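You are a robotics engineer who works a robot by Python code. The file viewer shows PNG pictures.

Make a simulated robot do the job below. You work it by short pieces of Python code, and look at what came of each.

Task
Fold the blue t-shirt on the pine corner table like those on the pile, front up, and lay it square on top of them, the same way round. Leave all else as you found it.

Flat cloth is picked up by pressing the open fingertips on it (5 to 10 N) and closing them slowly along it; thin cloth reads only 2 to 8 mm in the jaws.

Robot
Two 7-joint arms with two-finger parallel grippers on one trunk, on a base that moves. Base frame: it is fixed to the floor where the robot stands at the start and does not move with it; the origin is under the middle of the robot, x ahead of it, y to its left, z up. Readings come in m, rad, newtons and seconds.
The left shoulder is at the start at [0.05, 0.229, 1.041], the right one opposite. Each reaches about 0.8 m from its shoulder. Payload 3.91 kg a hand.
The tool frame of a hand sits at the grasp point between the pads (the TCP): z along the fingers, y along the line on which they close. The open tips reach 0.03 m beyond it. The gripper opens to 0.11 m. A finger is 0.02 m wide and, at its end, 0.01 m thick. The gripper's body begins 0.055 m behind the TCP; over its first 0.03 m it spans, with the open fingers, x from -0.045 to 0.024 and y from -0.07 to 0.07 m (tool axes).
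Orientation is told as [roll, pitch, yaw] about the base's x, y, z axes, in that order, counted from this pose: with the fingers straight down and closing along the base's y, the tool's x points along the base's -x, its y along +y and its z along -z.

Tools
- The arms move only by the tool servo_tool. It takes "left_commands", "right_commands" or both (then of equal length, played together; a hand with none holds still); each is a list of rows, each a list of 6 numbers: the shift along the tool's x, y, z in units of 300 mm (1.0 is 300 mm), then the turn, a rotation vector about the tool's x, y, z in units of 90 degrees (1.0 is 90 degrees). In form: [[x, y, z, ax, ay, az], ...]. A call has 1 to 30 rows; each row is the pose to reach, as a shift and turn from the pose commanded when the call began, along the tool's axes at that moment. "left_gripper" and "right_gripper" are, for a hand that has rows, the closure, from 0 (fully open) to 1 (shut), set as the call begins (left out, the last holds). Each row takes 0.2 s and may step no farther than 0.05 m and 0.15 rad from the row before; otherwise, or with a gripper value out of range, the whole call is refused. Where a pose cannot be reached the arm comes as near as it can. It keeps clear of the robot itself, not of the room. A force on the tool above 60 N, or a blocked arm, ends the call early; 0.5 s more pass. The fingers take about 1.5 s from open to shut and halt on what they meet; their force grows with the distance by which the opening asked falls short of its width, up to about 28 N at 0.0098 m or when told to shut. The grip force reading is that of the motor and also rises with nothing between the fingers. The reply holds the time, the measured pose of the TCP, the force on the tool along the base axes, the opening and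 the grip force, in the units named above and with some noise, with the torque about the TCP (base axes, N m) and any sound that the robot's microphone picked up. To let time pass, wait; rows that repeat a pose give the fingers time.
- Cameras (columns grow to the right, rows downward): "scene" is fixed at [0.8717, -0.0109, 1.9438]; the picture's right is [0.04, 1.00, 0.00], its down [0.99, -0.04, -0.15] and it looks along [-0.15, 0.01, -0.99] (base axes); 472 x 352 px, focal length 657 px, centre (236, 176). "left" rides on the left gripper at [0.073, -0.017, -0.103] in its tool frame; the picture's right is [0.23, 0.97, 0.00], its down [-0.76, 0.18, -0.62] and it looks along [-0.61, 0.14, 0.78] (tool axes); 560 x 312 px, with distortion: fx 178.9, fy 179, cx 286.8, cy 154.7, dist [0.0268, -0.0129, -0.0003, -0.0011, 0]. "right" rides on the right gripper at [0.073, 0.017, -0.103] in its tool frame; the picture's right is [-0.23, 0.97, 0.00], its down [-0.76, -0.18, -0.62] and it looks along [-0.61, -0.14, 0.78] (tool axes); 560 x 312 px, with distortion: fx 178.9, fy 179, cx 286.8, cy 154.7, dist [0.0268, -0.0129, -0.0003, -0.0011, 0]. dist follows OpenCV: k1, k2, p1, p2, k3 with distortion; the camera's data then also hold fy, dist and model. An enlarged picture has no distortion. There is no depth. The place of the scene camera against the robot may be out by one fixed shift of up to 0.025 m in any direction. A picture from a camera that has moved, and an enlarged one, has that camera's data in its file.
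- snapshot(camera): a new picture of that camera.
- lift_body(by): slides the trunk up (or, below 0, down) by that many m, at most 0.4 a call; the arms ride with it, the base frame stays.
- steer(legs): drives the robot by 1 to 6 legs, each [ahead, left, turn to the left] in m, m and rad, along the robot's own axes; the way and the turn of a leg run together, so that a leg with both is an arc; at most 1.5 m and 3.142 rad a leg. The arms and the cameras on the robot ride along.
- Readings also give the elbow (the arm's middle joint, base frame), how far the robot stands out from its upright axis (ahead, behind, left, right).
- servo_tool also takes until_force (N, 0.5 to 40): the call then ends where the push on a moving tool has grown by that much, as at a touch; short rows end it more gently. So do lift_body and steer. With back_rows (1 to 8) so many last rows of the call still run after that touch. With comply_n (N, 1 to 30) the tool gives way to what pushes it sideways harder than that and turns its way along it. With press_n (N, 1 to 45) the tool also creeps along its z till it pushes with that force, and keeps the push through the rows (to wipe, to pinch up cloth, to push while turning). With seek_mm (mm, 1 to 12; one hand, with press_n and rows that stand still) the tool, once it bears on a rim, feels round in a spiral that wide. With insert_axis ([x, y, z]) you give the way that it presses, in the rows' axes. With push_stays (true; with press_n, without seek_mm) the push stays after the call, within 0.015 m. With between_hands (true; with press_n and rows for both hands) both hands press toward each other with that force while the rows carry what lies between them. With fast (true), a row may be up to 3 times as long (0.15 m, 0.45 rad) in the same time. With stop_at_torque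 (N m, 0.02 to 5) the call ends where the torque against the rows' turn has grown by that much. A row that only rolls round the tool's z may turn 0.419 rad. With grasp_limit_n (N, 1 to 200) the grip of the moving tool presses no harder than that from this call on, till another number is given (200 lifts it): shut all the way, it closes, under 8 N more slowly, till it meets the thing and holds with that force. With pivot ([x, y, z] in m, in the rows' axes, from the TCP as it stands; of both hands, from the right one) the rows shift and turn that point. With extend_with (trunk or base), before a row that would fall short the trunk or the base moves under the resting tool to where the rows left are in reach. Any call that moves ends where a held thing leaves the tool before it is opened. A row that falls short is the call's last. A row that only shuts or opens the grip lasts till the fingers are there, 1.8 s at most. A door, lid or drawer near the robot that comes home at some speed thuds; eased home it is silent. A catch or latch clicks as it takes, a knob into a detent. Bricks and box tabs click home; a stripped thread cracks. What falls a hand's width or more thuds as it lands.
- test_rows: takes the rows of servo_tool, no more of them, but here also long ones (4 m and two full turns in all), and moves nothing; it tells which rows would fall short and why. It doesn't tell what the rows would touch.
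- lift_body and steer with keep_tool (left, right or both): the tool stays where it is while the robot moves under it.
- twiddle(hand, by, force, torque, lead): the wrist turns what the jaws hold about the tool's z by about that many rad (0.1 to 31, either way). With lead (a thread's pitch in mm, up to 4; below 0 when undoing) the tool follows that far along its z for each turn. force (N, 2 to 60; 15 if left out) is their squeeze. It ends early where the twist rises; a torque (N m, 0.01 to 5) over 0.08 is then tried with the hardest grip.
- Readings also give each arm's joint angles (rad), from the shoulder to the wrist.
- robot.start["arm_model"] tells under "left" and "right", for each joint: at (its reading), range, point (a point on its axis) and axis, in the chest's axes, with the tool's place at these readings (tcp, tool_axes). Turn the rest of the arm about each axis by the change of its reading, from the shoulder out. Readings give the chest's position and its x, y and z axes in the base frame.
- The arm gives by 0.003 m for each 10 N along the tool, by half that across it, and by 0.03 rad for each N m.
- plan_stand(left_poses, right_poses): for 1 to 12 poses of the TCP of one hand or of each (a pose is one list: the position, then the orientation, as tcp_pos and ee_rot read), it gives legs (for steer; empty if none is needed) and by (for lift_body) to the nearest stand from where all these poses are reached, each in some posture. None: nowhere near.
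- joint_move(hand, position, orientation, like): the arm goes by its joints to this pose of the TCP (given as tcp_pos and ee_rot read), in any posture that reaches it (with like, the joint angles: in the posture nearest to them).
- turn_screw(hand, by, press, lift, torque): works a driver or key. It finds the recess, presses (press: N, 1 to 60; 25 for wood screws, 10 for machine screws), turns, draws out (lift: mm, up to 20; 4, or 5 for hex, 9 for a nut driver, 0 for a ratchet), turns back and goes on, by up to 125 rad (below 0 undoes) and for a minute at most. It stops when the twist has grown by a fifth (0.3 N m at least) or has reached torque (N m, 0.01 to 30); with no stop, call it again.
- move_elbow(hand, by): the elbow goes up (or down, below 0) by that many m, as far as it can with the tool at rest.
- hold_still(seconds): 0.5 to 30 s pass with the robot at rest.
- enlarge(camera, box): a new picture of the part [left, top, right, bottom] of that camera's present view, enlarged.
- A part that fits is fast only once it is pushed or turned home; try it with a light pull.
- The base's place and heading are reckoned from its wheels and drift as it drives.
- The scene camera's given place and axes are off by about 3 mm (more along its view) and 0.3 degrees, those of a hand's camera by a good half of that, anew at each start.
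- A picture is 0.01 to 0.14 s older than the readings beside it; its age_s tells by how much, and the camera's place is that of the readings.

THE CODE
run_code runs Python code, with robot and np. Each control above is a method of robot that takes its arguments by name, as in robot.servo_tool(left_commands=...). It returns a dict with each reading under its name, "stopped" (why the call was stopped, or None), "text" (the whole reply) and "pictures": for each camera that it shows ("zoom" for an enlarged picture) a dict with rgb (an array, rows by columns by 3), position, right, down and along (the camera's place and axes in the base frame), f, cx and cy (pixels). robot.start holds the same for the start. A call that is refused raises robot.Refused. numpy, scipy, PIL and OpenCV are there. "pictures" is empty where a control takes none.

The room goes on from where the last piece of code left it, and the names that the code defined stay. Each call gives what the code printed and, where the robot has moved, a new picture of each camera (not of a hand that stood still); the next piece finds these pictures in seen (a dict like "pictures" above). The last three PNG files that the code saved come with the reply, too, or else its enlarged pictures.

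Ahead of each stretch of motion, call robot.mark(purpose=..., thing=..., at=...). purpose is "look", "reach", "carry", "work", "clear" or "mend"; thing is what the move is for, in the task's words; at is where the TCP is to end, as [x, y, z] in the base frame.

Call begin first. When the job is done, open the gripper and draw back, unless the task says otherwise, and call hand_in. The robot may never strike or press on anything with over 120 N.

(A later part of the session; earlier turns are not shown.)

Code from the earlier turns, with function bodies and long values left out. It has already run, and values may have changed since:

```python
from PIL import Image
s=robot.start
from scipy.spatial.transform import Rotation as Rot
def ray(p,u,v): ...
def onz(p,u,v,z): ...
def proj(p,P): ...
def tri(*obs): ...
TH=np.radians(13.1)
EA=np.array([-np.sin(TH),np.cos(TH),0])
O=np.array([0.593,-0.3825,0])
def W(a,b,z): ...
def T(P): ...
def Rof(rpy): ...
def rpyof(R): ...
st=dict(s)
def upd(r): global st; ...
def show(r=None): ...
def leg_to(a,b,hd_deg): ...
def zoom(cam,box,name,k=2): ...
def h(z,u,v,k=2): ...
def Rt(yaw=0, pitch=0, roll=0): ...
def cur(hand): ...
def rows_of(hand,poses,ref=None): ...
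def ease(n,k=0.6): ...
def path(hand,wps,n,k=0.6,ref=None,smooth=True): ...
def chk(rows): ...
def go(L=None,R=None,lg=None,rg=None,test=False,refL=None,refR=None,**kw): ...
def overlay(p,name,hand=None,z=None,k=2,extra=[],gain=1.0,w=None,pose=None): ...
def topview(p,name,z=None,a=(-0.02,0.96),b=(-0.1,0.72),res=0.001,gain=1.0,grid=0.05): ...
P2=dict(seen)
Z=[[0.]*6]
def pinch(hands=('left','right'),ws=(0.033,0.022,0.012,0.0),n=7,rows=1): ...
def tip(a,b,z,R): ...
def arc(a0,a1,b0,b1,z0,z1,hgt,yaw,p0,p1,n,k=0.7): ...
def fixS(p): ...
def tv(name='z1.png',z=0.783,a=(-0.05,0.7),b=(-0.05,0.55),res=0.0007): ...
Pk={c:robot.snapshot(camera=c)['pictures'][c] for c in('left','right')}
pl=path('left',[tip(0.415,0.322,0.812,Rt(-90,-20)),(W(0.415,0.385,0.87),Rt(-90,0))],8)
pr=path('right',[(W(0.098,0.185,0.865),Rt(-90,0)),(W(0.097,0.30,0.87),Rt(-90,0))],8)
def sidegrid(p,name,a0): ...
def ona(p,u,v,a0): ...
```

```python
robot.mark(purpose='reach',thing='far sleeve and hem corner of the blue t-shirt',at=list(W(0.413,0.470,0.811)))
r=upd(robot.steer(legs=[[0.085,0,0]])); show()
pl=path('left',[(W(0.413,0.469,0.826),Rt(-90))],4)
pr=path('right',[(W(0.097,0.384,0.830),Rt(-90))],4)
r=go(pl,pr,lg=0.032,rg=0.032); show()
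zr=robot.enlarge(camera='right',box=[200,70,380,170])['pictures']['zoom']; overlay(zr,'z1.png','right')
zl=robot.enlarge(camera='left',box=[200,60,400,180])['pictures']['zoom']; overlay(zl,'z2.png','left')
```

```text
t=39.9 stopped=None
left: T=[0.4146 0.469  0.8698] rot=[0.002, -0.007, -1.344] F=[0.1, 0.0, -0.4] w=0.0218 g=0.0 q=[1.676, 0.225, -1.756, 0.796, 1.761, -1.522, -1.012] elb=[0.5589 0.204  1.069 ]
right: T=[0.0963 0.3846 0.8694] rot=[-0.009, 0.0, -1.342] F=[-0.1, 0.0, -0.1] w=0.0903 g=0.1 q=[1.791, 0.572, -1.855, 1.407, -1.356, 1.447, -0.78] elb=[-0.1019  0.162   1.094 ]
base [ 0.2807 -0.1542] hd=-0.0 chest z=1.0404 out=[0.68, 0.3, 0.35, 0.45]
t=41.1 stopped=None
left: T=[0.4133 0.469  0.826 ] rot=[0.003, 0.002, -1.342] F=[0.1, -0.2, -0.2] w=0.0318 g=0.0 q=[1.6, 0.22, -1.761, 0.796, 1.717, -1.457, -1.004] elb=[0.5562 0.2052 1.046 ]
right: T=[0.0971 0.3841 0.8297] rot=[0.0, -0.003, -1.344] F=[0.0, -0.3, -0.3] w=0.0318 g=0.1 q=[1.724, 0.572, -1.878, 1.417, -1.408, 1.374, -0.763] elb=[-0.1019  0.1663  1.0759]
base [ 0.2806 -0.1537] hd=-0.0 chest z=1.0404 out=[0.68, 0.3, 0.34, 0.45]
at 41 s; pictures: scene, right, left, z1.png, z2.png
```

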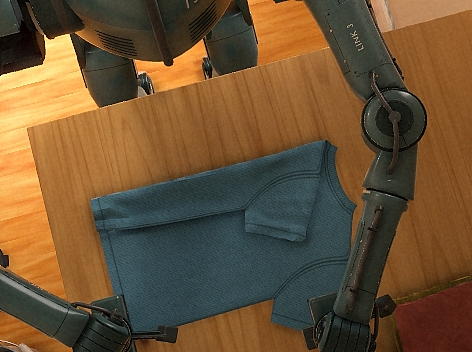

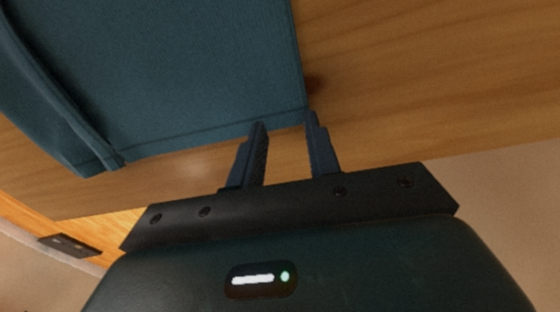

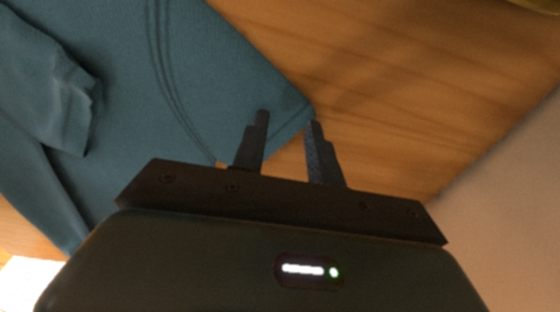

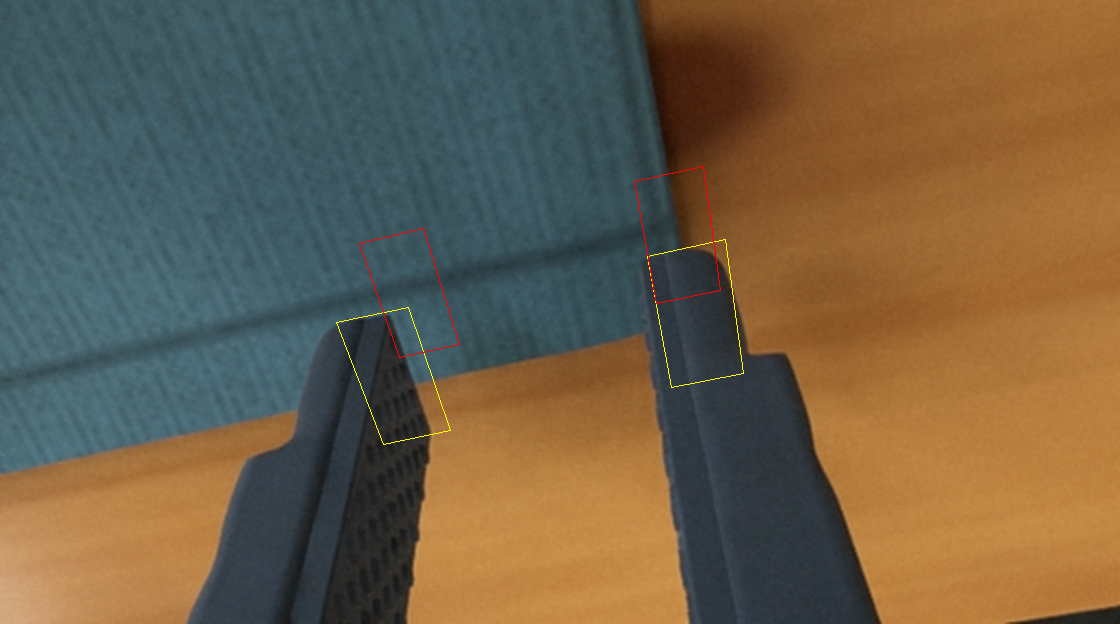

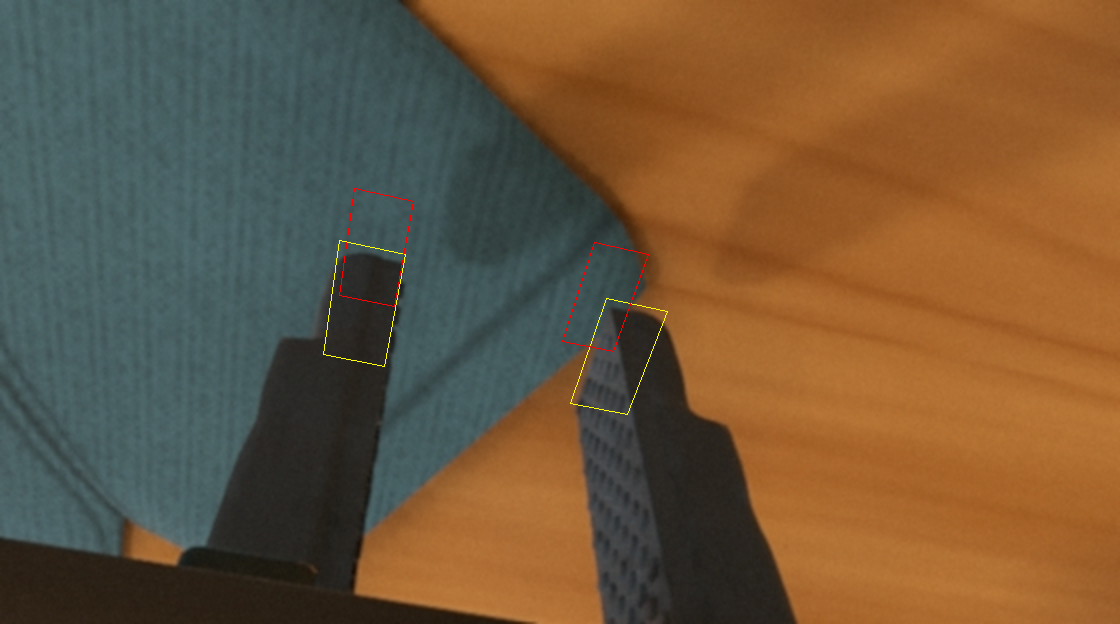

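```python
pl=path('left',[(W(0.415,0.468,0.806),Rt(-90))],5,k=0)
pr=path('right',[(W(0.097,0.383,0.810),Rt(-90))],5,k=0)
r=go(pl,pr,until_force=3); show()
r=upd(robot.servo_tool(left_commands=Z*3,right_commands=Z*3,press_n=7)); show()
robot.mark(purpose='work',thing='pinch far sleeve and hem corner of the blue t-shirt',at=st['left_tcp_pos'])
def pinch(hands=('left','right'),ws=(0.033,0.022,0.012,0.0),n=7):
    for w in ws:
        a={}
        for h_ in hands: a[h_+'_commands']=Z; a[h_+'_gripper']=1-w/0.11
        r=upd(robot.servo_tool(press_n=n,**a))
        print(w,r['time'],r['stopped'],[(r[h_+'_grip_width'],r[h_+'_grasp_force'],r[h_+'_contact_force'],r[h_+'_tcp_pos'][2]) for h_ in hands])
pinch(ws=(0.022,0.012,0.0))
zr=zoom('right',[200,70,380,170],'z2.png'); zl=zoom('left',[200,60,400,180],'z3.png'); tv();
```

```text
t=42.8 stopped=stopped in row 5 (right hand): the force on the tool changed by as much as was asked; the commanded pose now lies on the row's line, as far along as the tool got
left: T=[0.4145 0.4683 0.8102] rot=[0.0, -0.001, -1.344] F=[0.4, 0.1, 0.7] w=0.0318 g=0.1 q=[1.571, 0.22, -1.756, 0.789, 1.703, -1.44, -1.011] elb=[0.5565 0.2056 1.037 ]
right: T=[0.0976 0.3835 0.8159] rot=[0.0, -0.002, -1.344] F=[0.0, -0.9, 1.2] w=0.0318 g=0.1 q=[1.698, 0.569, -1.883, 1.415, -1.424, 1.351, -0.759] elb=[-0.1009  0.1674  1.0687]
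base [ 0.2806 -0.1537] hd=-0.0 chest z=1.0403 out=[0.68, 0.3, 0.34, 0.45]
t=43.5 stopped=None
left: T=[0.4146 0.4684 0.8093] rot=[0.002, -0.003, -1.342] F=[0.3, 0.3, 5.9] w=0.0318 g=0.1 q=[1.567, 0.22, -1.754, 0.784, 1.702, -1.436, -1.012] elb=[0.5561 0.2063 1.036 ]
right: T=[0.0975 0.3833 0.8154] rot=[0.002, -0.002, -1.344] F=[0.2, -0.9, 7.1] w=0.0318 g=0.1 q=[1.696, 0.569, -1.883, 1.415, -1.428, 1.347, -0.759] elb=[-0.1012  0.1673  1.068 ]
base [ 0.2806 -0.1537] hd=-0.0 chest z=1.0407 out=[0.68, 0.3, 0.34, 0.45]
0.022 44.1 None [(0.0222, 1.1, [0.3, 0.2, 6.5], 0.8092), (0.0222, 1.5, [-1.4, -0.8, 7.4], 0.8153)]
0.012 44.9 None [(0.0126, 1.5, [-0.2, 0.6, 6.1], 0.8092), (0.0096, 1.0, [-1.5, -0.8, 6.2], 0.8153)]
0.0 50.0 None [(0.0044, 9.5, [-0.2, 0.3, 6.0], 0.8093), (0.0041, 28.1, [-0.6, -1.1, 7.8], 0.8153)]
at 50 s; pictures: scene, right, left, z2.png, z3.png, z1.png
```

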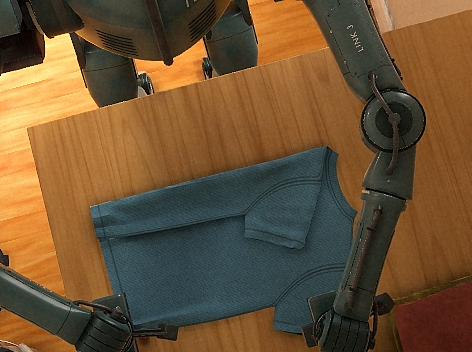

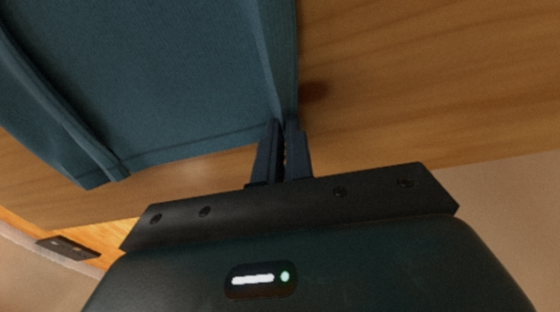

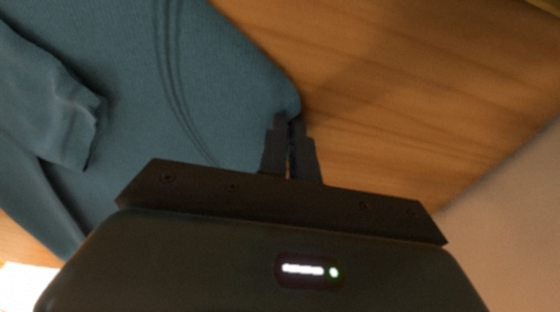

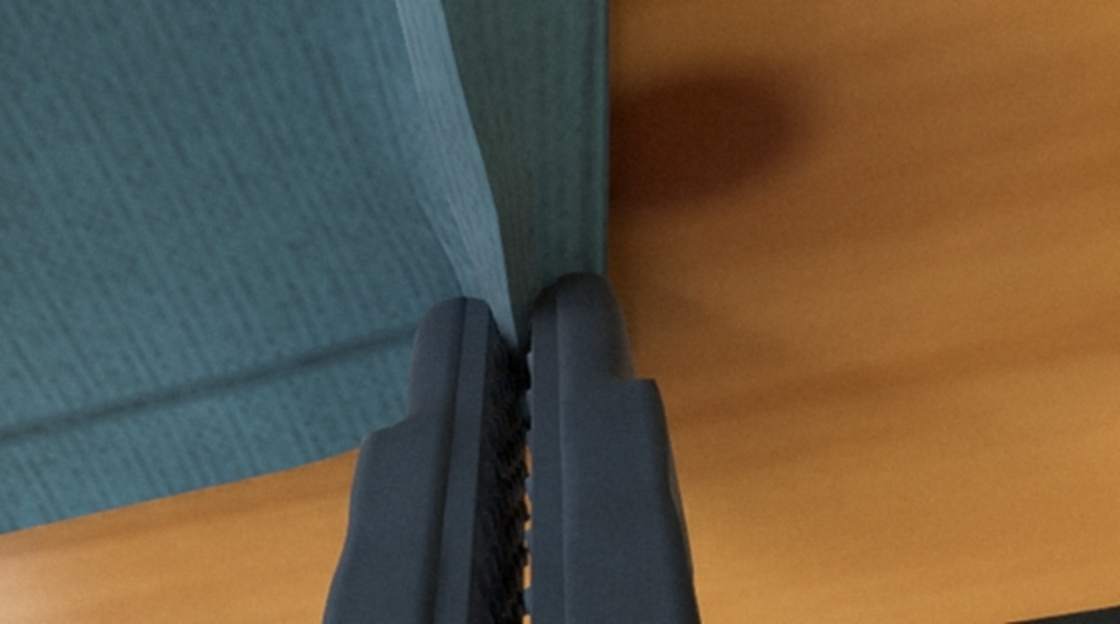

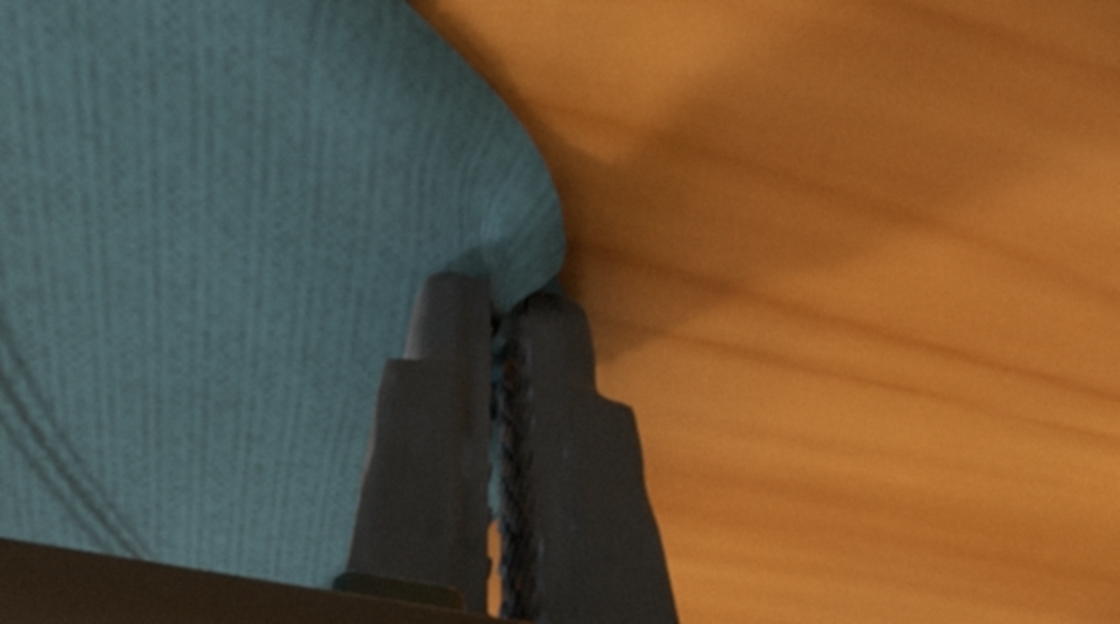

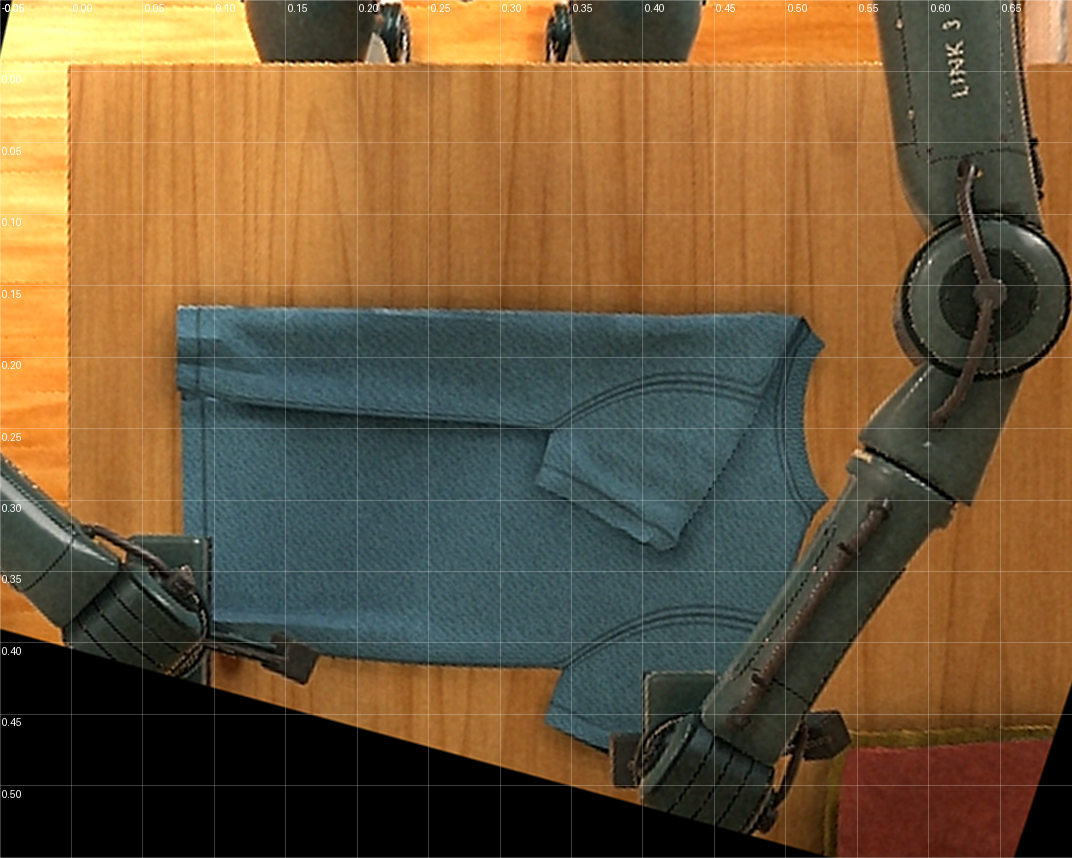

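```python
pl=arc(0.415,0.415,0.468,0.258,0.781,0.808,0.078,-90,0,38,18)
pr=arc(0.097,0.097,0.383,0.320,0.787,0.803,0.028,-90,0,38,18)
go(pl,pr,test=True)
robot.mark(purpose='work',thing='fold the far side of the blue t-shirt',at=list(pl[-1][0]))
r=go(pl,pr); show()
zr=zoom('right',[180,20,420,170],'z2.png'); zl=zoom('left',[160,0,460,180],'z3.png'); tv();
```

```text
[(0.0273, 0.056), (0.0094, 0.056)]
every row is in reach
t=54.1 stopped=None
left: T=[0.4153 0.2401 0.828 ] rot=[0.66, 0.005, -1.34] F=[0.3, -0.3, -0.4] w=0.0041 g=8.3 q=[1.691, 0.733, -1.967, 2.424, 0.73, -1.44, 0.269] elb=[0.7018 0.1419 1.063 ]
right: T=[0.0964 0.3015 0.8234] rot=[0.665, 0.002, -1.342] F=[0.0, 0.5, -0.2] w=0.0037 g=27.5 q=[1.738, 0.887, -2.019, 2.253, -2.396, 1.196, 0.037] elb=[-0.1778  0.1055  1.068 ]
base [ 0.2806 -0.1537] hd=-0.0 chest z=1.0412 out=[0.48, 0.3, 0.49, 0.53]
at 55 s; pictures: scene, right, left, z2.png, z3.png, z1.png
```

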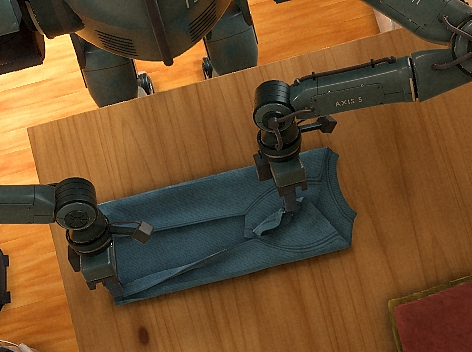

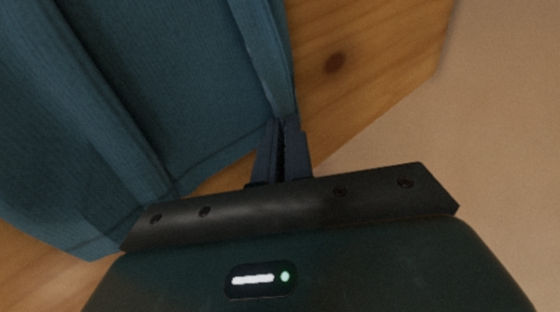

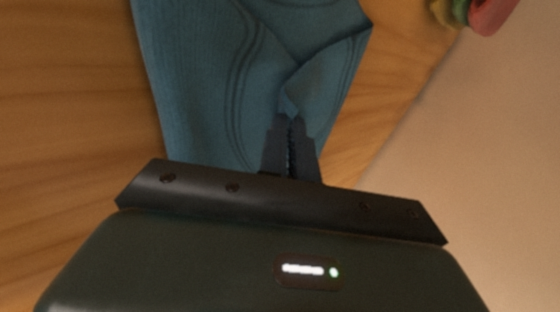

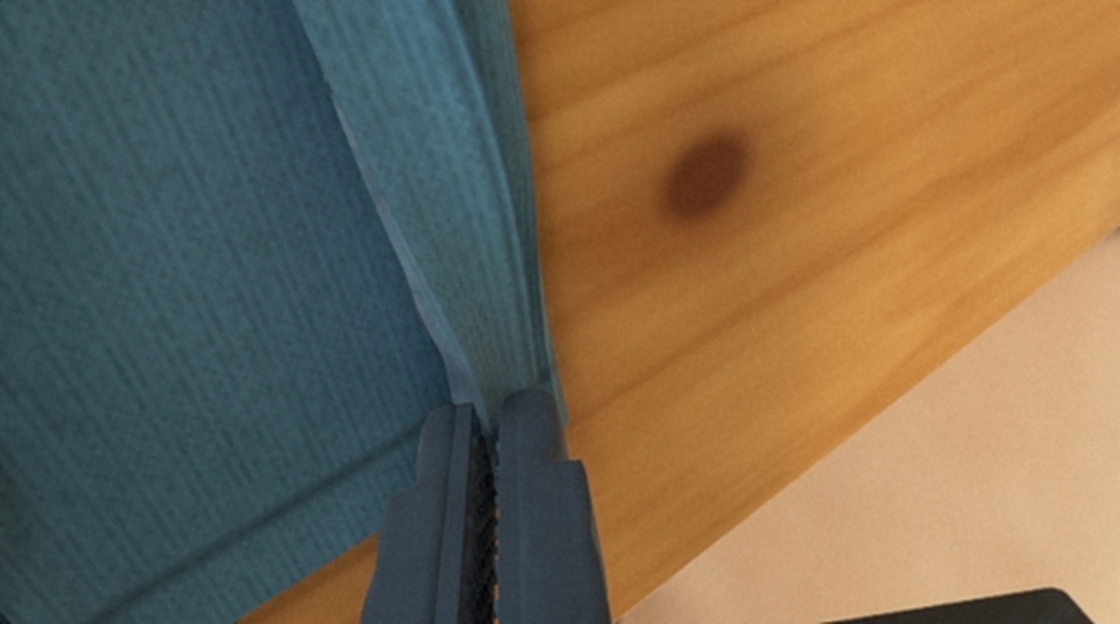

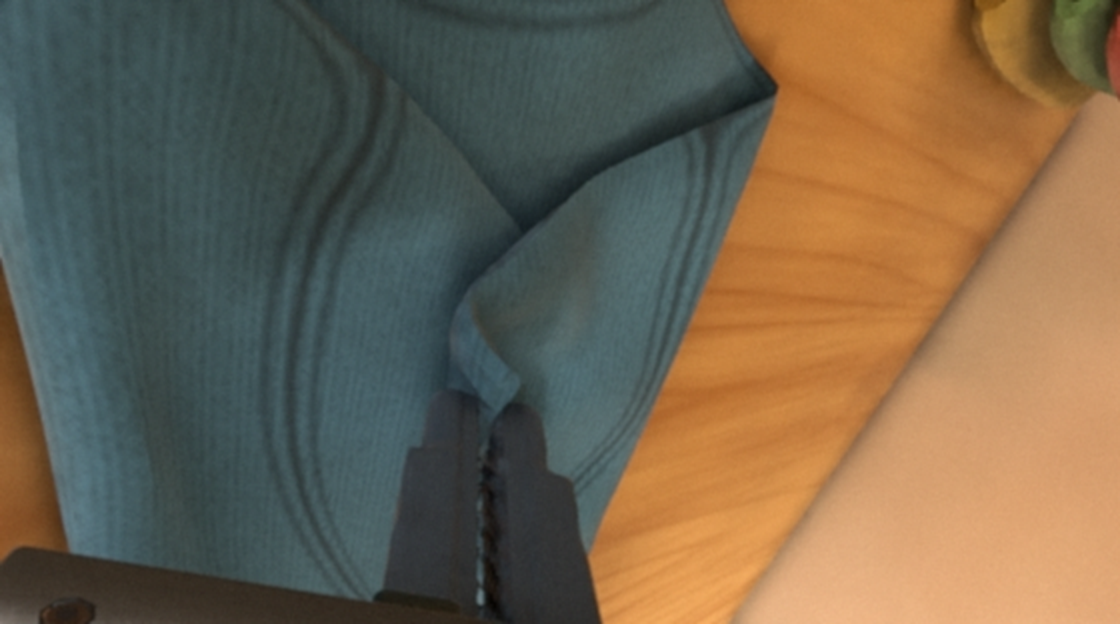

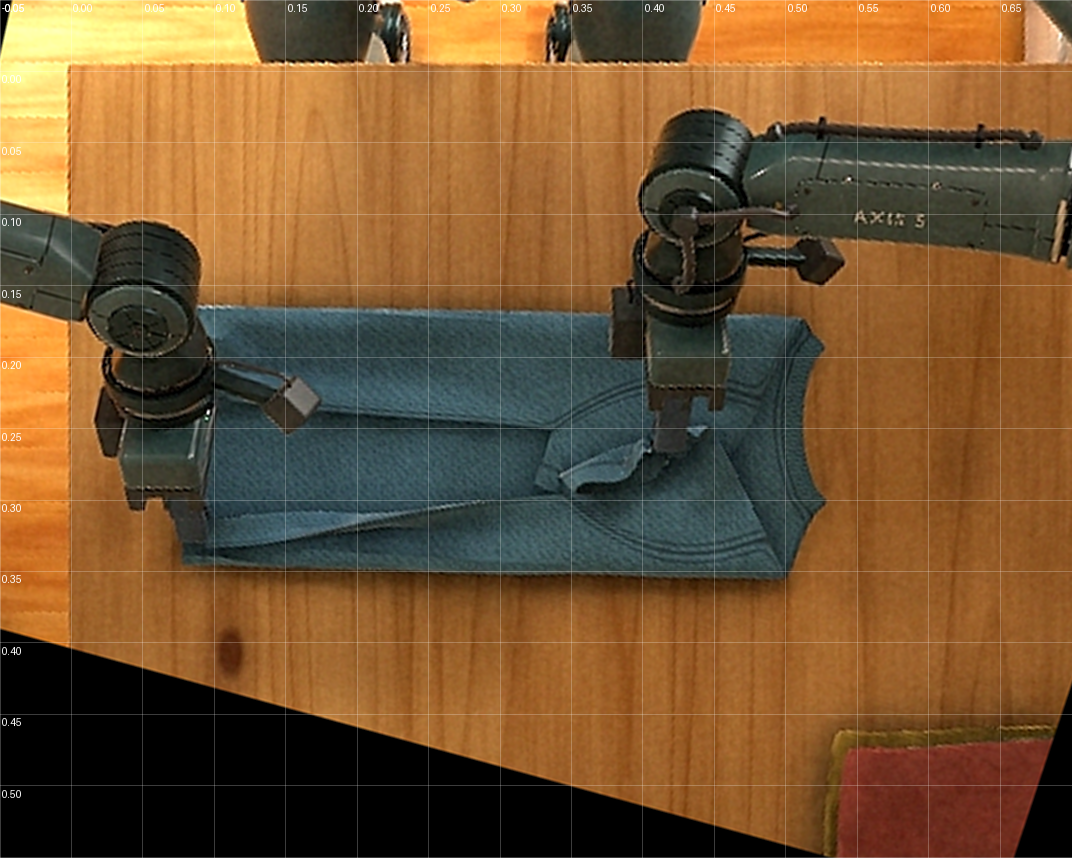

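```python
r=go(path('left',[tip(0.413,0.232,0.808,Rt(-90,36))],4),path('right',[tip(0.097,0.318,0.801,Rt(-90,30))],4))
robot.mark(purpose='clear',thing='far side of the blue t-shirt',at=list(W(0.413,0.19,0.87)))
r=go([cur('left')],[cur('right')],lg=0.02,rg=0.02)
pl=path('left',[tip(0.413,0.215,0.809,Rt(-90,20)),tip(0.413,0.195,0.811,Rt(-90,10)),tip(0.413,0.185,0.84,Rt(-90,5))],8,k=0.3)
pr=path('right',[tip(0.097,0.298,0.799,Rt(-90,15)),tip(0.097,0.268,0.798,Rt(-90,5)),tip(0.097,0.26,0.83,Rt(-90,0))],8,k=0.3)
r=go(pl,pr); show()
zr=zoom('right',[180,20,420,170],'z2.png'); zl=zoom('left',[160,0,460,180],'z3.png'); tv();
```

```text
t=58.9 stopped=None
left: T=[0.4118 0.1822 0.8707] rot=[0.089, 0.004, -1.34] F=[0.1, 0.0, -0.5] w=0.02 g=0.1 q=[1.806, 0.763, -1.745, 2.306, 1.602, -1.449, -0.035] elb=[0.7081 0.1317 1.0941]
right: T=[0.0965 0.2595 0.86  ] rot=[0.002, 0.002, -1.337] F=[-0.1, -0.1, -0.6] w=0.0196 g=0.1 q=[1.868, 0.817, -1.901, 1.995, -1.431, 1.388, -0.445] elb=[-0.1628  0.1151  1.101 ]
base [ 0.2806 -0.1537] hd=-0.0 chest z=1.0414 out=[0.47, 0.3, 0.49, 0.51]
at 59 s; pictures: scene, right, left, z2.png, z3.png, z1.png
```

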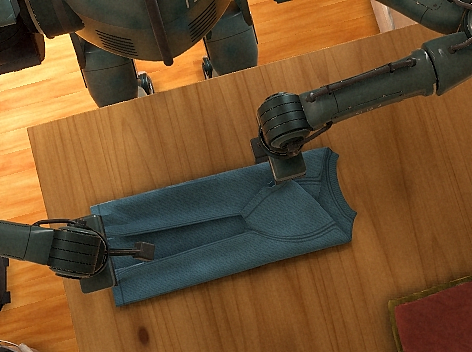

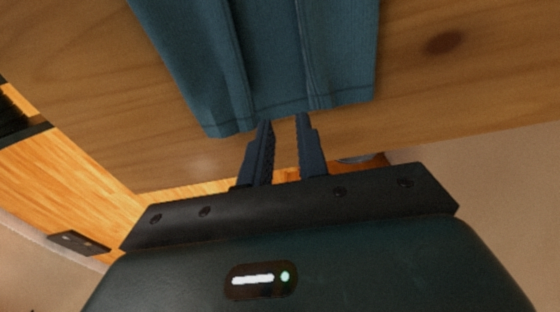

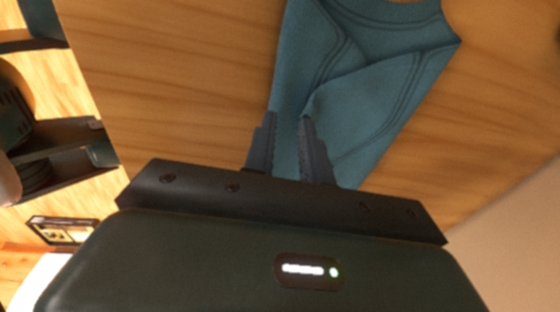

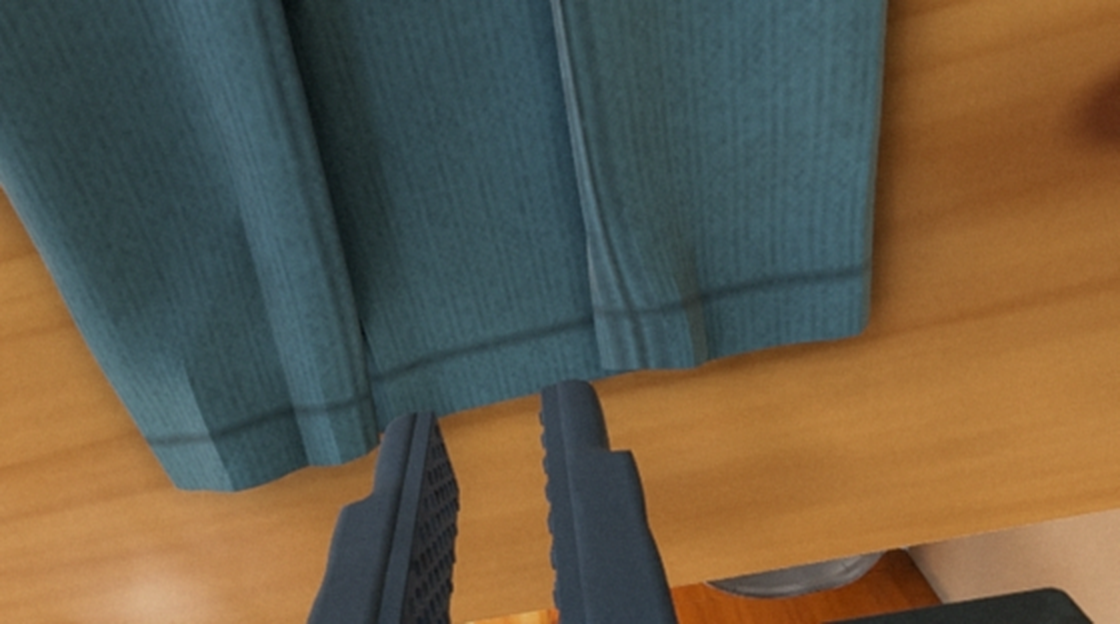

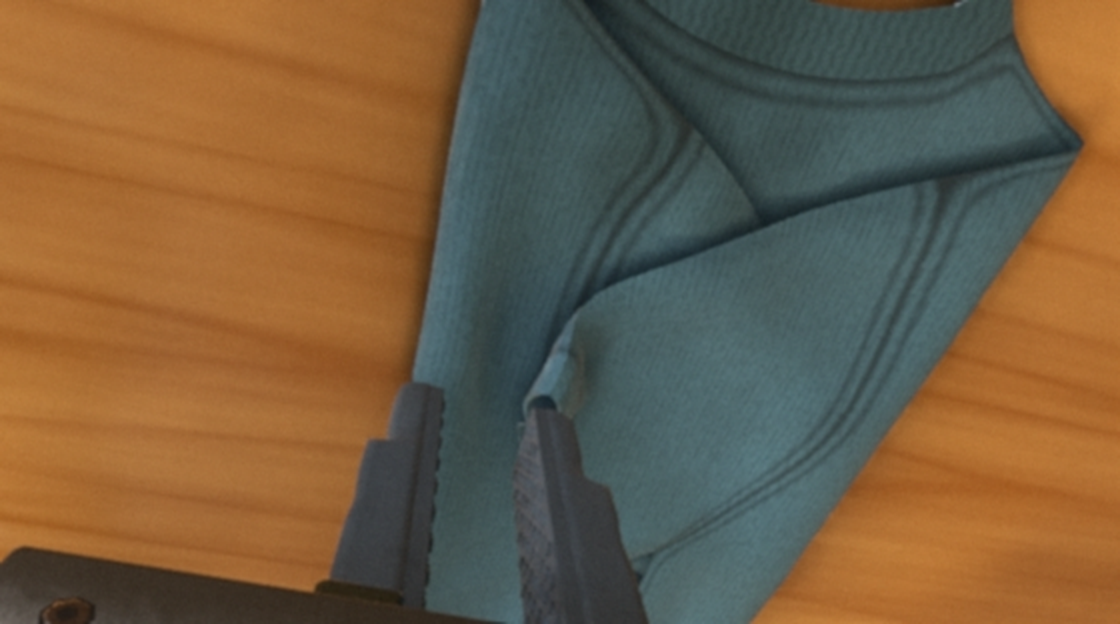

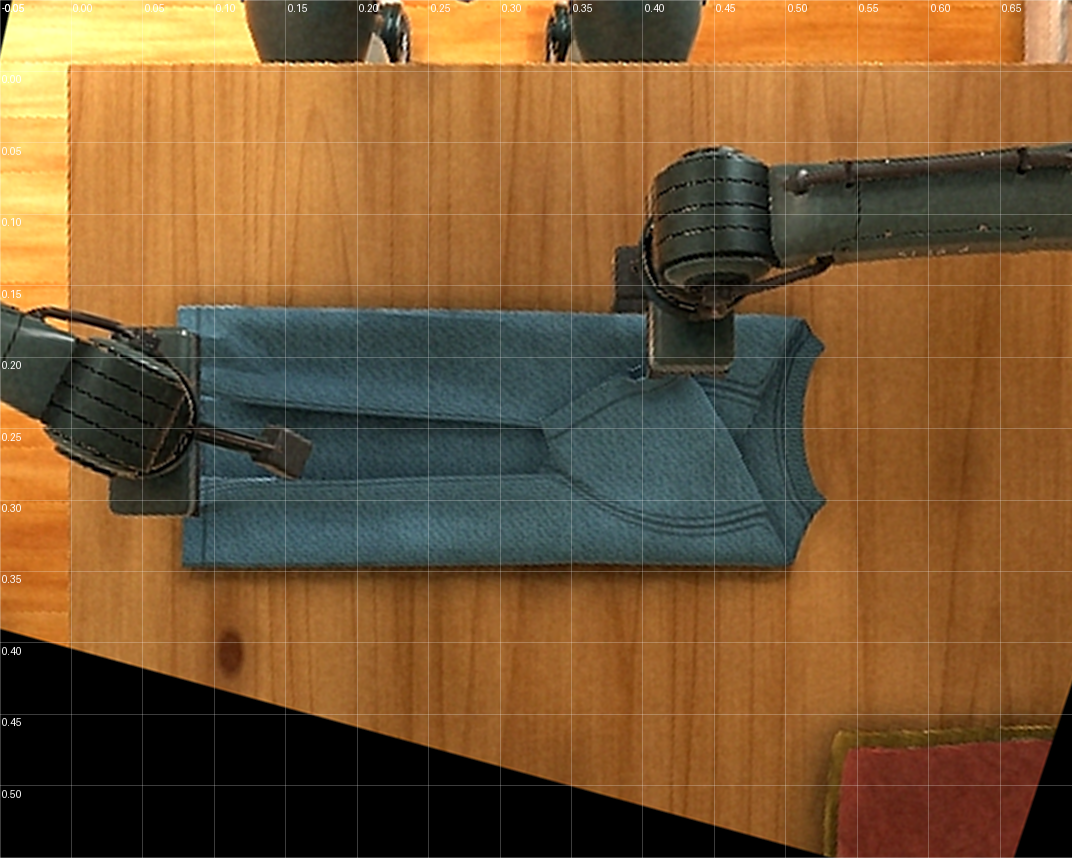

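```python
pl=path('left',[(W(0.28,0.30,0.885),Rt(-135)),(W(0.099,0.320,0.845),Rt(-179.9))],14,k=0.4)
pr=path('right',[(W(0.099,0.20,0.865),Rt(-30,3)),(W(0.099,0.191,0.845),Rt(0,5))],14,k=0.4)
go(pl,pr,test=True)
def arc2(a0,a1,b,z0,z1,hgt,yaw,pitch,r0,r1,n,k=0.7,b1=None):
    out=[]; b1=b if b1 is None else b1
    for t in ease(n,k):
        th=np.pi*t; c=0.5-0.5*np.cos(th)
        out.append(tip(a0+(a1-a0)*c,b+(b1-b)*c,z0+(z1-z0)*c+hgt*np.sin(th),Rt(yaw,pitch,r0+(r1-r0)*t**1.3)))
    return out
for rr in (-15,-30):
    al=arc2(0.099,0.446,0.320,0.787,0.82,0.125,-179.9,0,0,rr,14); ar=arc2(0.099,0.446,0.191,0.79,0.82,0.125,0,5,0,rr,14)
    go(pl+al,pr+ar,test=True)
```

```text
[(0.0301, 0.138), (0.0081, 0.137)]
left hand would fall short: row 14 (row 14: joint 2 at its end (1 is at the shoulder); short by 0.003 m and 0.017 rad; no clear posture reaches the last pose from here; it does with the base 0.0 m ahead and -0.1 to the left; it does with the tool turned by [-0.262, -0.052, 0.0] rad about the base axes; with extend_with the robot looks for a place from which the rows are in reach)
[(0.0552, 0.138), (0.0551, 0.137)]
left hand would fall short: row 14, 15 (row 14: joint 2 at its end (1 is at the shoulder); short by 0.003 m and 0.017 rad; another posture of the arm reaches the last pose; with extend_with the robot looks for a place from which the rows are in reach)
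right hand would fall short: row 27, 28 (row 27: joint 2 at its end (1 is at the shoulder); short by 0.017 m and 0.017 rad; no clear posture reaches the last pose from here; it does with the base 0.071 m ahead and 0.071 to the left and the trunk moved by 0.15; with extend_with the robot looks for a place from which the rows are in reach)
[(0.0559, 0.138), (0.0558, 0.137)]
left hand would fall short: row 14, 15 (row 14: joint 2 at its end (1 is at the shoulder); short by 0.003 m and 0.017 rad; another posture of the arm reaches the last pose; with extend_with the robot looks for a place from which the rows are in reach)
right hand would fall short: row 25, 26, 27, 28 (row 25: joint 2 at its end (1 is at the shoulder); short by 0.03 m and 0.052 rad; no clear posture reaches the last pose from here; it does with the base -0.141 m ahead and 0.141 to the left; with extend_with the robot looks for a place from which the rows are in reach)
at 59 s; pictures: scene
```

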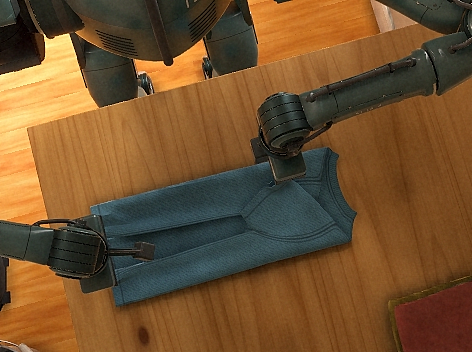

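```python
from scipy.optimize import least_squares
AM=s['arm_model']
def fk(hand,q):
    m=AM[hand]; R=np.eye(3); t=np.zeros(3); pts=[]
    for i in range(7):
        ax=np.array(m['axis'][i]); ax=ax/np.linalg.norm(ax); p=np.array(m['point'][i]); pts.append(R@p+t)
        Ri=Rot.from_rotvec(ax*(q[i]-m['at'][i])).as_matrix()
        t=t+R@(p-Ri@p); R=R@Ri
    return R@np.array(m['tcp'])+t, R@np.array(m['tool_axes']).T, np.array(pts)
def chest(stand):
    a,b,hd,z=stand; return W(a,b,z),Rot.from_rotvec([0,0,TH+np.radians(hd)]).as_matrix()
def ik(hand,pose,stand,q0,elb_dz=None,wq=0.01):
    c,Rc=chest(stand); p=Rc.T@(pose[0]-c); R=Rc.T@pose[1]; rg=np.array(AM[hand]['range']); q0=np.clip(q0,rg[:,0]+0.03,rg[:,1]-0.03)
    def f(q):
        P,Rq,pts=fk(hand,q); e=[(P-p)*10,Rot.from_matrix(Rq@R.T).as_rotvec()*2,wq*(q-q0)]
        if elb_dz is not None: e.append([0.3*(pts[3][2]-elb_dz)])
        return np.concatenate(e)
    r_=least_squares(f,q0,bounds=(rg[:,0]+0.02,rg[:,1]-0.02)); P,Rq,pts=fk(hand,r_.x)
    return r_.x,np.linalg.norm(P-p),np.linalg.norm(Rot.from_matrix(Rq@R.T).as_rotvec()),np.array([T(c+Rc@x) for x in pts])
def rep(hand,poses,stand,q0,**k):
    for ps in poses:
        q0,ep,er,pts=ik(hand,ps,stand,np.array(q0),**k)
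        print(hand[0],T(ps[0]).round(3),'err',round(ep,3),round(er,2),'q',q0.round(2),'elb',pts[3].round(3),'wr',pts[5].round(3))
    return q0
ql,qr=st['left_joint angles'],st['right_joint angles']
A_=(0.22,-0.154,0,1.04); B_=(0.40,-0.154,0,1.04)
ql=rep('left',[pl[6],pl[-1],tip(0.099,0.32,0.785,Rt(-179.9)),tip(0.18,0.32,0.93,Rt(-179.9))],A_,ql)
qr=rep('right',[pr[6],pr[-1],tip(0.099,0.191,0.785,Rt(0,5)),tip(0.18,0.191,0.93,Rt(0,5))],A_,qr)
ql=rep('left',[tip(0.36,0.32,0.93,Rt(-179.9)),tip(0.446,0.32,0.82,Rt(-179.9,0,-30))],B_,ql)
qr=rep('right',[tip(0.36,0.191,0.93,Rt(0,5)),tip(0.446,0.191,0.82,Rt(0,5,-30))],B_,qr)
for ph in(-15,-30):
    ql2=rep('left',[tip(0.47,0.33,0.78,Rt(-90,ph))],B_,ql); qr2=rep('right',[tip(0.315,0.33,0.78,Rt(-90,ph))],B_,qr)
for C_ in [(0.50,-0.14,8,1.04),(0.50,-0.14,8,1.15),(0.55,-0.15,0,1.15),(0.47,-0.14,12,1.1)]:
    print(C_)
    rep('left',[tip(0.73,0.5,1.05,Rt(-90,20)),tip(0.73,0.62,1.02,Rt(-90,60)),tip(0.73,0.48,0.85,Rt(-90,55))],C_,ql2)
    rep('right',[tip(0.575,0.5,1.05,Rt(-90,20)),tip(0.575,0.62,1.02,Rt(-90,60)),tip(0.575,0.48,0.85,Rt(-90,55))],C_,qr2)
```

```text
l [0.281 0.3   0.885] err 0.0 0.0 q [ 1.73  0.42 -1.66  1.67  1.71 -1.53 -1.11] elb [0.558 0.184 1.084] wr [0.281 0.3   1.075]
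l [0.099 0.32  0.845] err 0.0 0.0 q [ 1.62 -0.18 -1.67  1.04  1.67 -1.5  -1.93] elb [0.373 0.197 1.053] wr [0.099 0.32  1.035]
l [0.099 0.32  0.815] err 0.0 0.0 q [ 1.57 -0.19 -1.7   1.03  1.64 -1.46 -1.93] elb [0.371 0.197 1.037] wr [0.099 0.32  1.005]
l [0.18 0.32 0.96] err 0.0 0.0 q [ 1.81  0.07 -1.55  1.27  1.79 -1.68 -1.93] elb [0.452 0.198 1.114] wr [0.18 0.32 1.15]
r [0.099 0.209 0.865] err 0.0 0.0 q [ 1.87  0.68 -1.84  2.15 -1.46  1.38 -0.92] elb [-0.19   0.139  1.109] wr [0.1   0.201 1.055]
r [0.099 0.191 0.845] err 0.0 0.0 q [ 1.84  0.69 -1.88  2.25 -1.58  1.34 -1.6 ] elb [-0.192  0.139  1.101] wr [0.099 0.174 1.034]
r [0.099 0.188 0.815] err 0.0 0.0 q [ 1.78  0.68 -1.93  2.25 -1.67  1.29 -1.57] elb [-0.189  0.145  1.086] wr [0.099 0.172 1.004]
r [0.18  0.188 0.96 ] err 0.0 0.0 q [ 2.01  0.43 -1.63  2.05 -1.25  1.5  -1.55] elb [-0.12   0.159  1.163] wr [0.18  0.172 1.149]
l [0.36 0.32 0.96] err 0.0 0.0 q [ 1.81  0.07 -1.55  1.27  1.79 -1.68 -1.93] elb [0.632 0.198 1.114] wr [0.36 0.32 1.15]
l [0.461 0.32  0.846] err 0.0 0.0 q [ 1.43  0.66 -1.48  1.71  1.75 -1.15 -2.16] elb [0.804 0.15  1.006] wr [0.556 0.32  1.011]
r [0.36  0.188 0.96 ] err 0.0 0.0 q [ 2.01  0.43 -1.63  2.05 -1.25  1.5  -1.55] elb [0.06  0.159 1.163] wr [0.36  0.172 1.149]
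r [0.461 0.188 0.846] err 0.0 0.0 q [ 1.84 -0.27 -1.9   1.5  -1.3   1.73 -1.49] elb [0.273 0.18  1.113] wr [0.556 0.172 1.01 ]
l [0.47  0.338 0.809] err 0.0 0.0 q [ 1.58  0.29 -1.75  1.25  1.85 -1.56 -0.64] elb [0.699 0.199 1.041] wr [0.47  0.387 0.992]
r [0.315 0.338 0.809] err 0.0 0.0 q [ 1.73  0.29 -2.    1.28 -1.1   1.43 -0.71] elb [0.1   0.196 1.079] wr [0.315 0.387 0.993]
l [0.47  0.345 0.806] err 0.0 0.0 q [ 1.5   0.14 -1.71  0.86  1.97 -1.81 -0.83] elb [0.652 0.205 1.017] wr [0.47 0.44 0.97]
r [0.315 0.345 0.806] err 0.0 0.0 q [ 1.6   0.15 -1.94  0.9  -0.98  1.72 -0.89] elb [0.142 0.205 1.043] wr [0.315 0.44  0.971]
(0.5, -0.14, 8, 1.04)
l [0.73  0.49  1.078] err 0.0 0.0 q [ 1.99  0.2  -1.68  0.68  1.73 -1.54 -1.22] elb [0.813 0.152 1.162] wr [0.73  0.425 1.257]
l [0.73  0.594 1.035] err 0.0 0.0 q [ 1.8   0.32 -1.71  0.96  1.15 -0.76 -0.82] elb [0.854 0.157 1.105] wr [0.73 0.43 1.13]
l [0.73  0.455 0.867] err 0.0 0.0 q [ 1.54  0.69 -1.73  1.73  0.59 -0.93 -0.27] elb [0.949 0.101 1.028] wr [0.73  0.3   0.976]
r [0.575 0.49  1.078] err 0.0 0.0 q [ 2.05 -0.21 -1.98  0.39 -1.16  1.55 -0.88] elb [0.398 0.197 1.17 ] wr [0.575 0.425 1.257]
r [0.575 0.594 1.035] err 0.0 0.0 q [ 2.   -0.1  -2.24  0.8  -1.76  0.86 -0.29] elb [0.365 0.217 1.157] wr [0.575 0.429 1.13 ]
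r [0.575 0.455 0.867] err 0.0 0.0 q [ 1.96 -0.01 -2.29  1.53 -2.19  1.06  0.45] elb [0.337 0.228 1.146] wr [0.575 0.3   0.976]
(0.5, -0.14, 8, 1.15)
l [0.73  0.49  1.078] err 0.0 0.0 q [ 1.82  0.33 -1.68  0.98  1.61 -1.37 -1.06] elb [0.856 0.154 1.221] wr [0.73  0.425 1.257]
l [0.73  0.594 1.035] err 0.0 0.0 q [ 1.58  0.35 -1.66  1.02  0.85 -0.67 -0.64] elb [0.862 0.16  1.151] wr [0.73 0.43 1.13]
l [0.73  0.455 0.867] err 0.0 0.0 q [ 1.23  0.64 -1.65  1.59  0.3  -0.84 -0.19] elb [0.935 0.097 1.062] wr [0.73  0.3   0.976]
r [0.575 0.49  1.078] err 0.0 0.0 q [ 1.94 -0.04 -1.98  0.81 -1.3   1.33 -0.63] elb [0.35  0.226 1.254] wr [0.575 0.425 1.257]
r [0.575 0.594 1.035] err 0.0 0.0 q [ 1.81 -0.08 -2.24  0.86 -2.06  0.83 -0.04] elb [0.361 0.235 1.212] wr [0.575 0.429 1.13 ]
r [0.575 0.455 0.867] err 0.0 0.0 q [ 1.66 -0.03 -2.31  1.38 -2.44  1.08  0.55] elb [0.348 0.244 1.165] wr [0.575 0.3   0.976]
(0.55, -0.15, 0, 1.15)
l [0.73  0.49  1.078] err 0.0 0.0 q [ 1.83  0.46 -1.68  1.12  1.56 -1.4  -0.9 ] elb [0.898 0.178 1.221] wr [0.73  0.425 1.257]
l [0.73  0.594 1.035] err 0.0 0.0 q [ 1.59  0.48 -1.67  1.16  0.74 -0.78 -0.47] elb [0.903 0.185 1.153] wr [0.73 0.43 1.13]
l [0.73  0.455 0.867] err 0.0 0.0 q [ 1.27  0.7  -1.72  1.67  0.26 -0.96 -0.04] elb [0.964 0.137 1.073] wr [0.73  0.3   0.976]
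r [0.575 0.49  1.078] err 0.0 0.0 q [ 1.9  -0.16 -1.97  0.63 -1.25  1.33 -0.82] elb [0.389 0.189 1.242] wr [0.575 0.425 1.257]
r [0.575 0.594 1.035] err 0.0 0.0 q [ 1.77 -0.19 -2.26  0.69 -1.93  0.7  -0.21] elb [0.396 0.198 1.197] wr [0.575 0.429 1.13 ]
r [0.575 0.455 0.867] err 0.0 0.0 q [ 1.65 -0.07 -2.31  1.33 -2.48  0.97  0.48] elb [0.357 0.208 1.162] wr [0.575 0.3   0.976]
(0.47, -0.14, 12, 1.1)
l [0.73  0.49  1.078] err 0.0 0.0 q [ 1.88  0.19 -1.68  0.71  1.7  -1.44 -1.25] elb [0.804 0.14  1.193] wr [0.73  0.425 1.257]
l [0.73  0.594 1.035] err 0.0 0.0 q [ 1.68  0.26 -1.71  0.87  1.13 -0.63 -0.86] elb [0.827 0.145 1.132] wr [0.73 0.43 1.13]
l [0.73  0.455 0.867] err 0.0 0.0 q [ 1.35  0.63 -1.66  1.59  0.47 -0.81 -0.33] elb [0.921 0.077 1.042] wr [0.73  0.3   0.976]
r [0.575 0.49  1.078] err 0.0 0.0 q [ 2.   -0.06 -1.98  0.69 -1.25  1.43 -0.67] elb [0.353 0.226 1.222] wr [0.575 0.425 1.257]
r [0.575 0.594 1.035] err 0.0 0.0 q [ 1.91 -0.06 -2.25  0.86 -1.93  0.88 -0.11] elb [0.351 0.238 1.191] wr [0.575 0.429 1.13 ]
r [0.575 0.455 0.867] err 0.0 0.0 q [ 1.8  -0.02 -2.32  1.44 -2.29  1.11  0.53] elb [0.341 0.25  1.158] wr [0.575 0.3   0.976]
at 59 s; pictures: none, as the robot has not moved
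```

```python
robot.mark(purpose='reach',thing='hem corners of the blue t-shirt',at=list(W(0.099,0.320,0.82)))
r=upd(robot.steer(legs=[[0,-0.06,0]])); show()
pl=path('left',[(W(0.25,0.29,0.885),Rt(-135)),(W(0.099,0.320,0.845),Rt(-179.9))],14,k=0.4)
pr=path('right',[(W(0.085,0.20,0.865),Rt(-30,3)),(W(0.099,0.190,0.845),Rt(0,4))],14,k=0.4)
t_=go(pl,pr,test=True)
if 'every row' in t_['text']:
    r=go(pl,pr,lg=0.036,rg=0.036); show()
    zr=robot.enlarge(camera='right',box=[180,40,400,170])['pictures']['zoom']; overlay(zr,'z1.png','right',z=0.782)
    zl=robot.enlarge(camera='left',box=[180,40,400,170])['pictures']['zoom']; overlay(zl,'z2.png','left',z=0.782)
```

```text
t=60.3 stopped=None
left: T=[0.353  0.1818 0.8702] rot=[0.089, 0.004, -1.34] F=[-0.1, -0.1, -0.1] w=0.02 g=0.1 q=[1.806, 0.763, -1.747, 2.307, 1.599, -1.449, -0.035] elb=[0.6497 0.1307 1.094 ]
right: T=[0.0371 0.2592 0.8598] rot=[0.004, 0.002, -1.339] F=[0.2, -0.3, -0.2] w=0.0196 g=0.0 q=[1.868, 0.817, -1.901, 1.997, -1.433, 1.386, -0.443] elb=[-0.2224  0.1146  1.101 ]
base [ 0.2202 -0.151 ] hd=-0.2 chest z=1.0415 out=[0.47, 0.3, 0.49, 0.51]
[(0.0257, 0.138), (0.0099, 0.137)]
every row is in reach
t=63.6 stopped=None
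left: T=[0.0983 0.3198 0.8454] rot=[-0.004, 0.0, -2.909] F=[-0.2, 0.2, 0.0] w=0.0359 g=0.0 q=[1.62, -0.183, -1.669, 1.042, 1.665, -1.506, -1.915] elb=[0.3719 0.1994 1.0539]
right: T=[0.0994 0.1903 0.8451] rot=[-0.002, -0.07, 0.232] F=[0.1, 0.0, -0.3] w=0.0355 g=0.0 q=[1.824, 0.691, -1.861, 2.248, -1.569, 1.351, -1.611] elb=[-0.1925  0.141   1.0981]
base [ 0.2198 -0.151 ] hd=-0.0 chest z=1.0411 out=[0.57, 0.3, 0.3, 0.48]
at 64 s; pictures: scene, right, left, z1.png, z2.png
```

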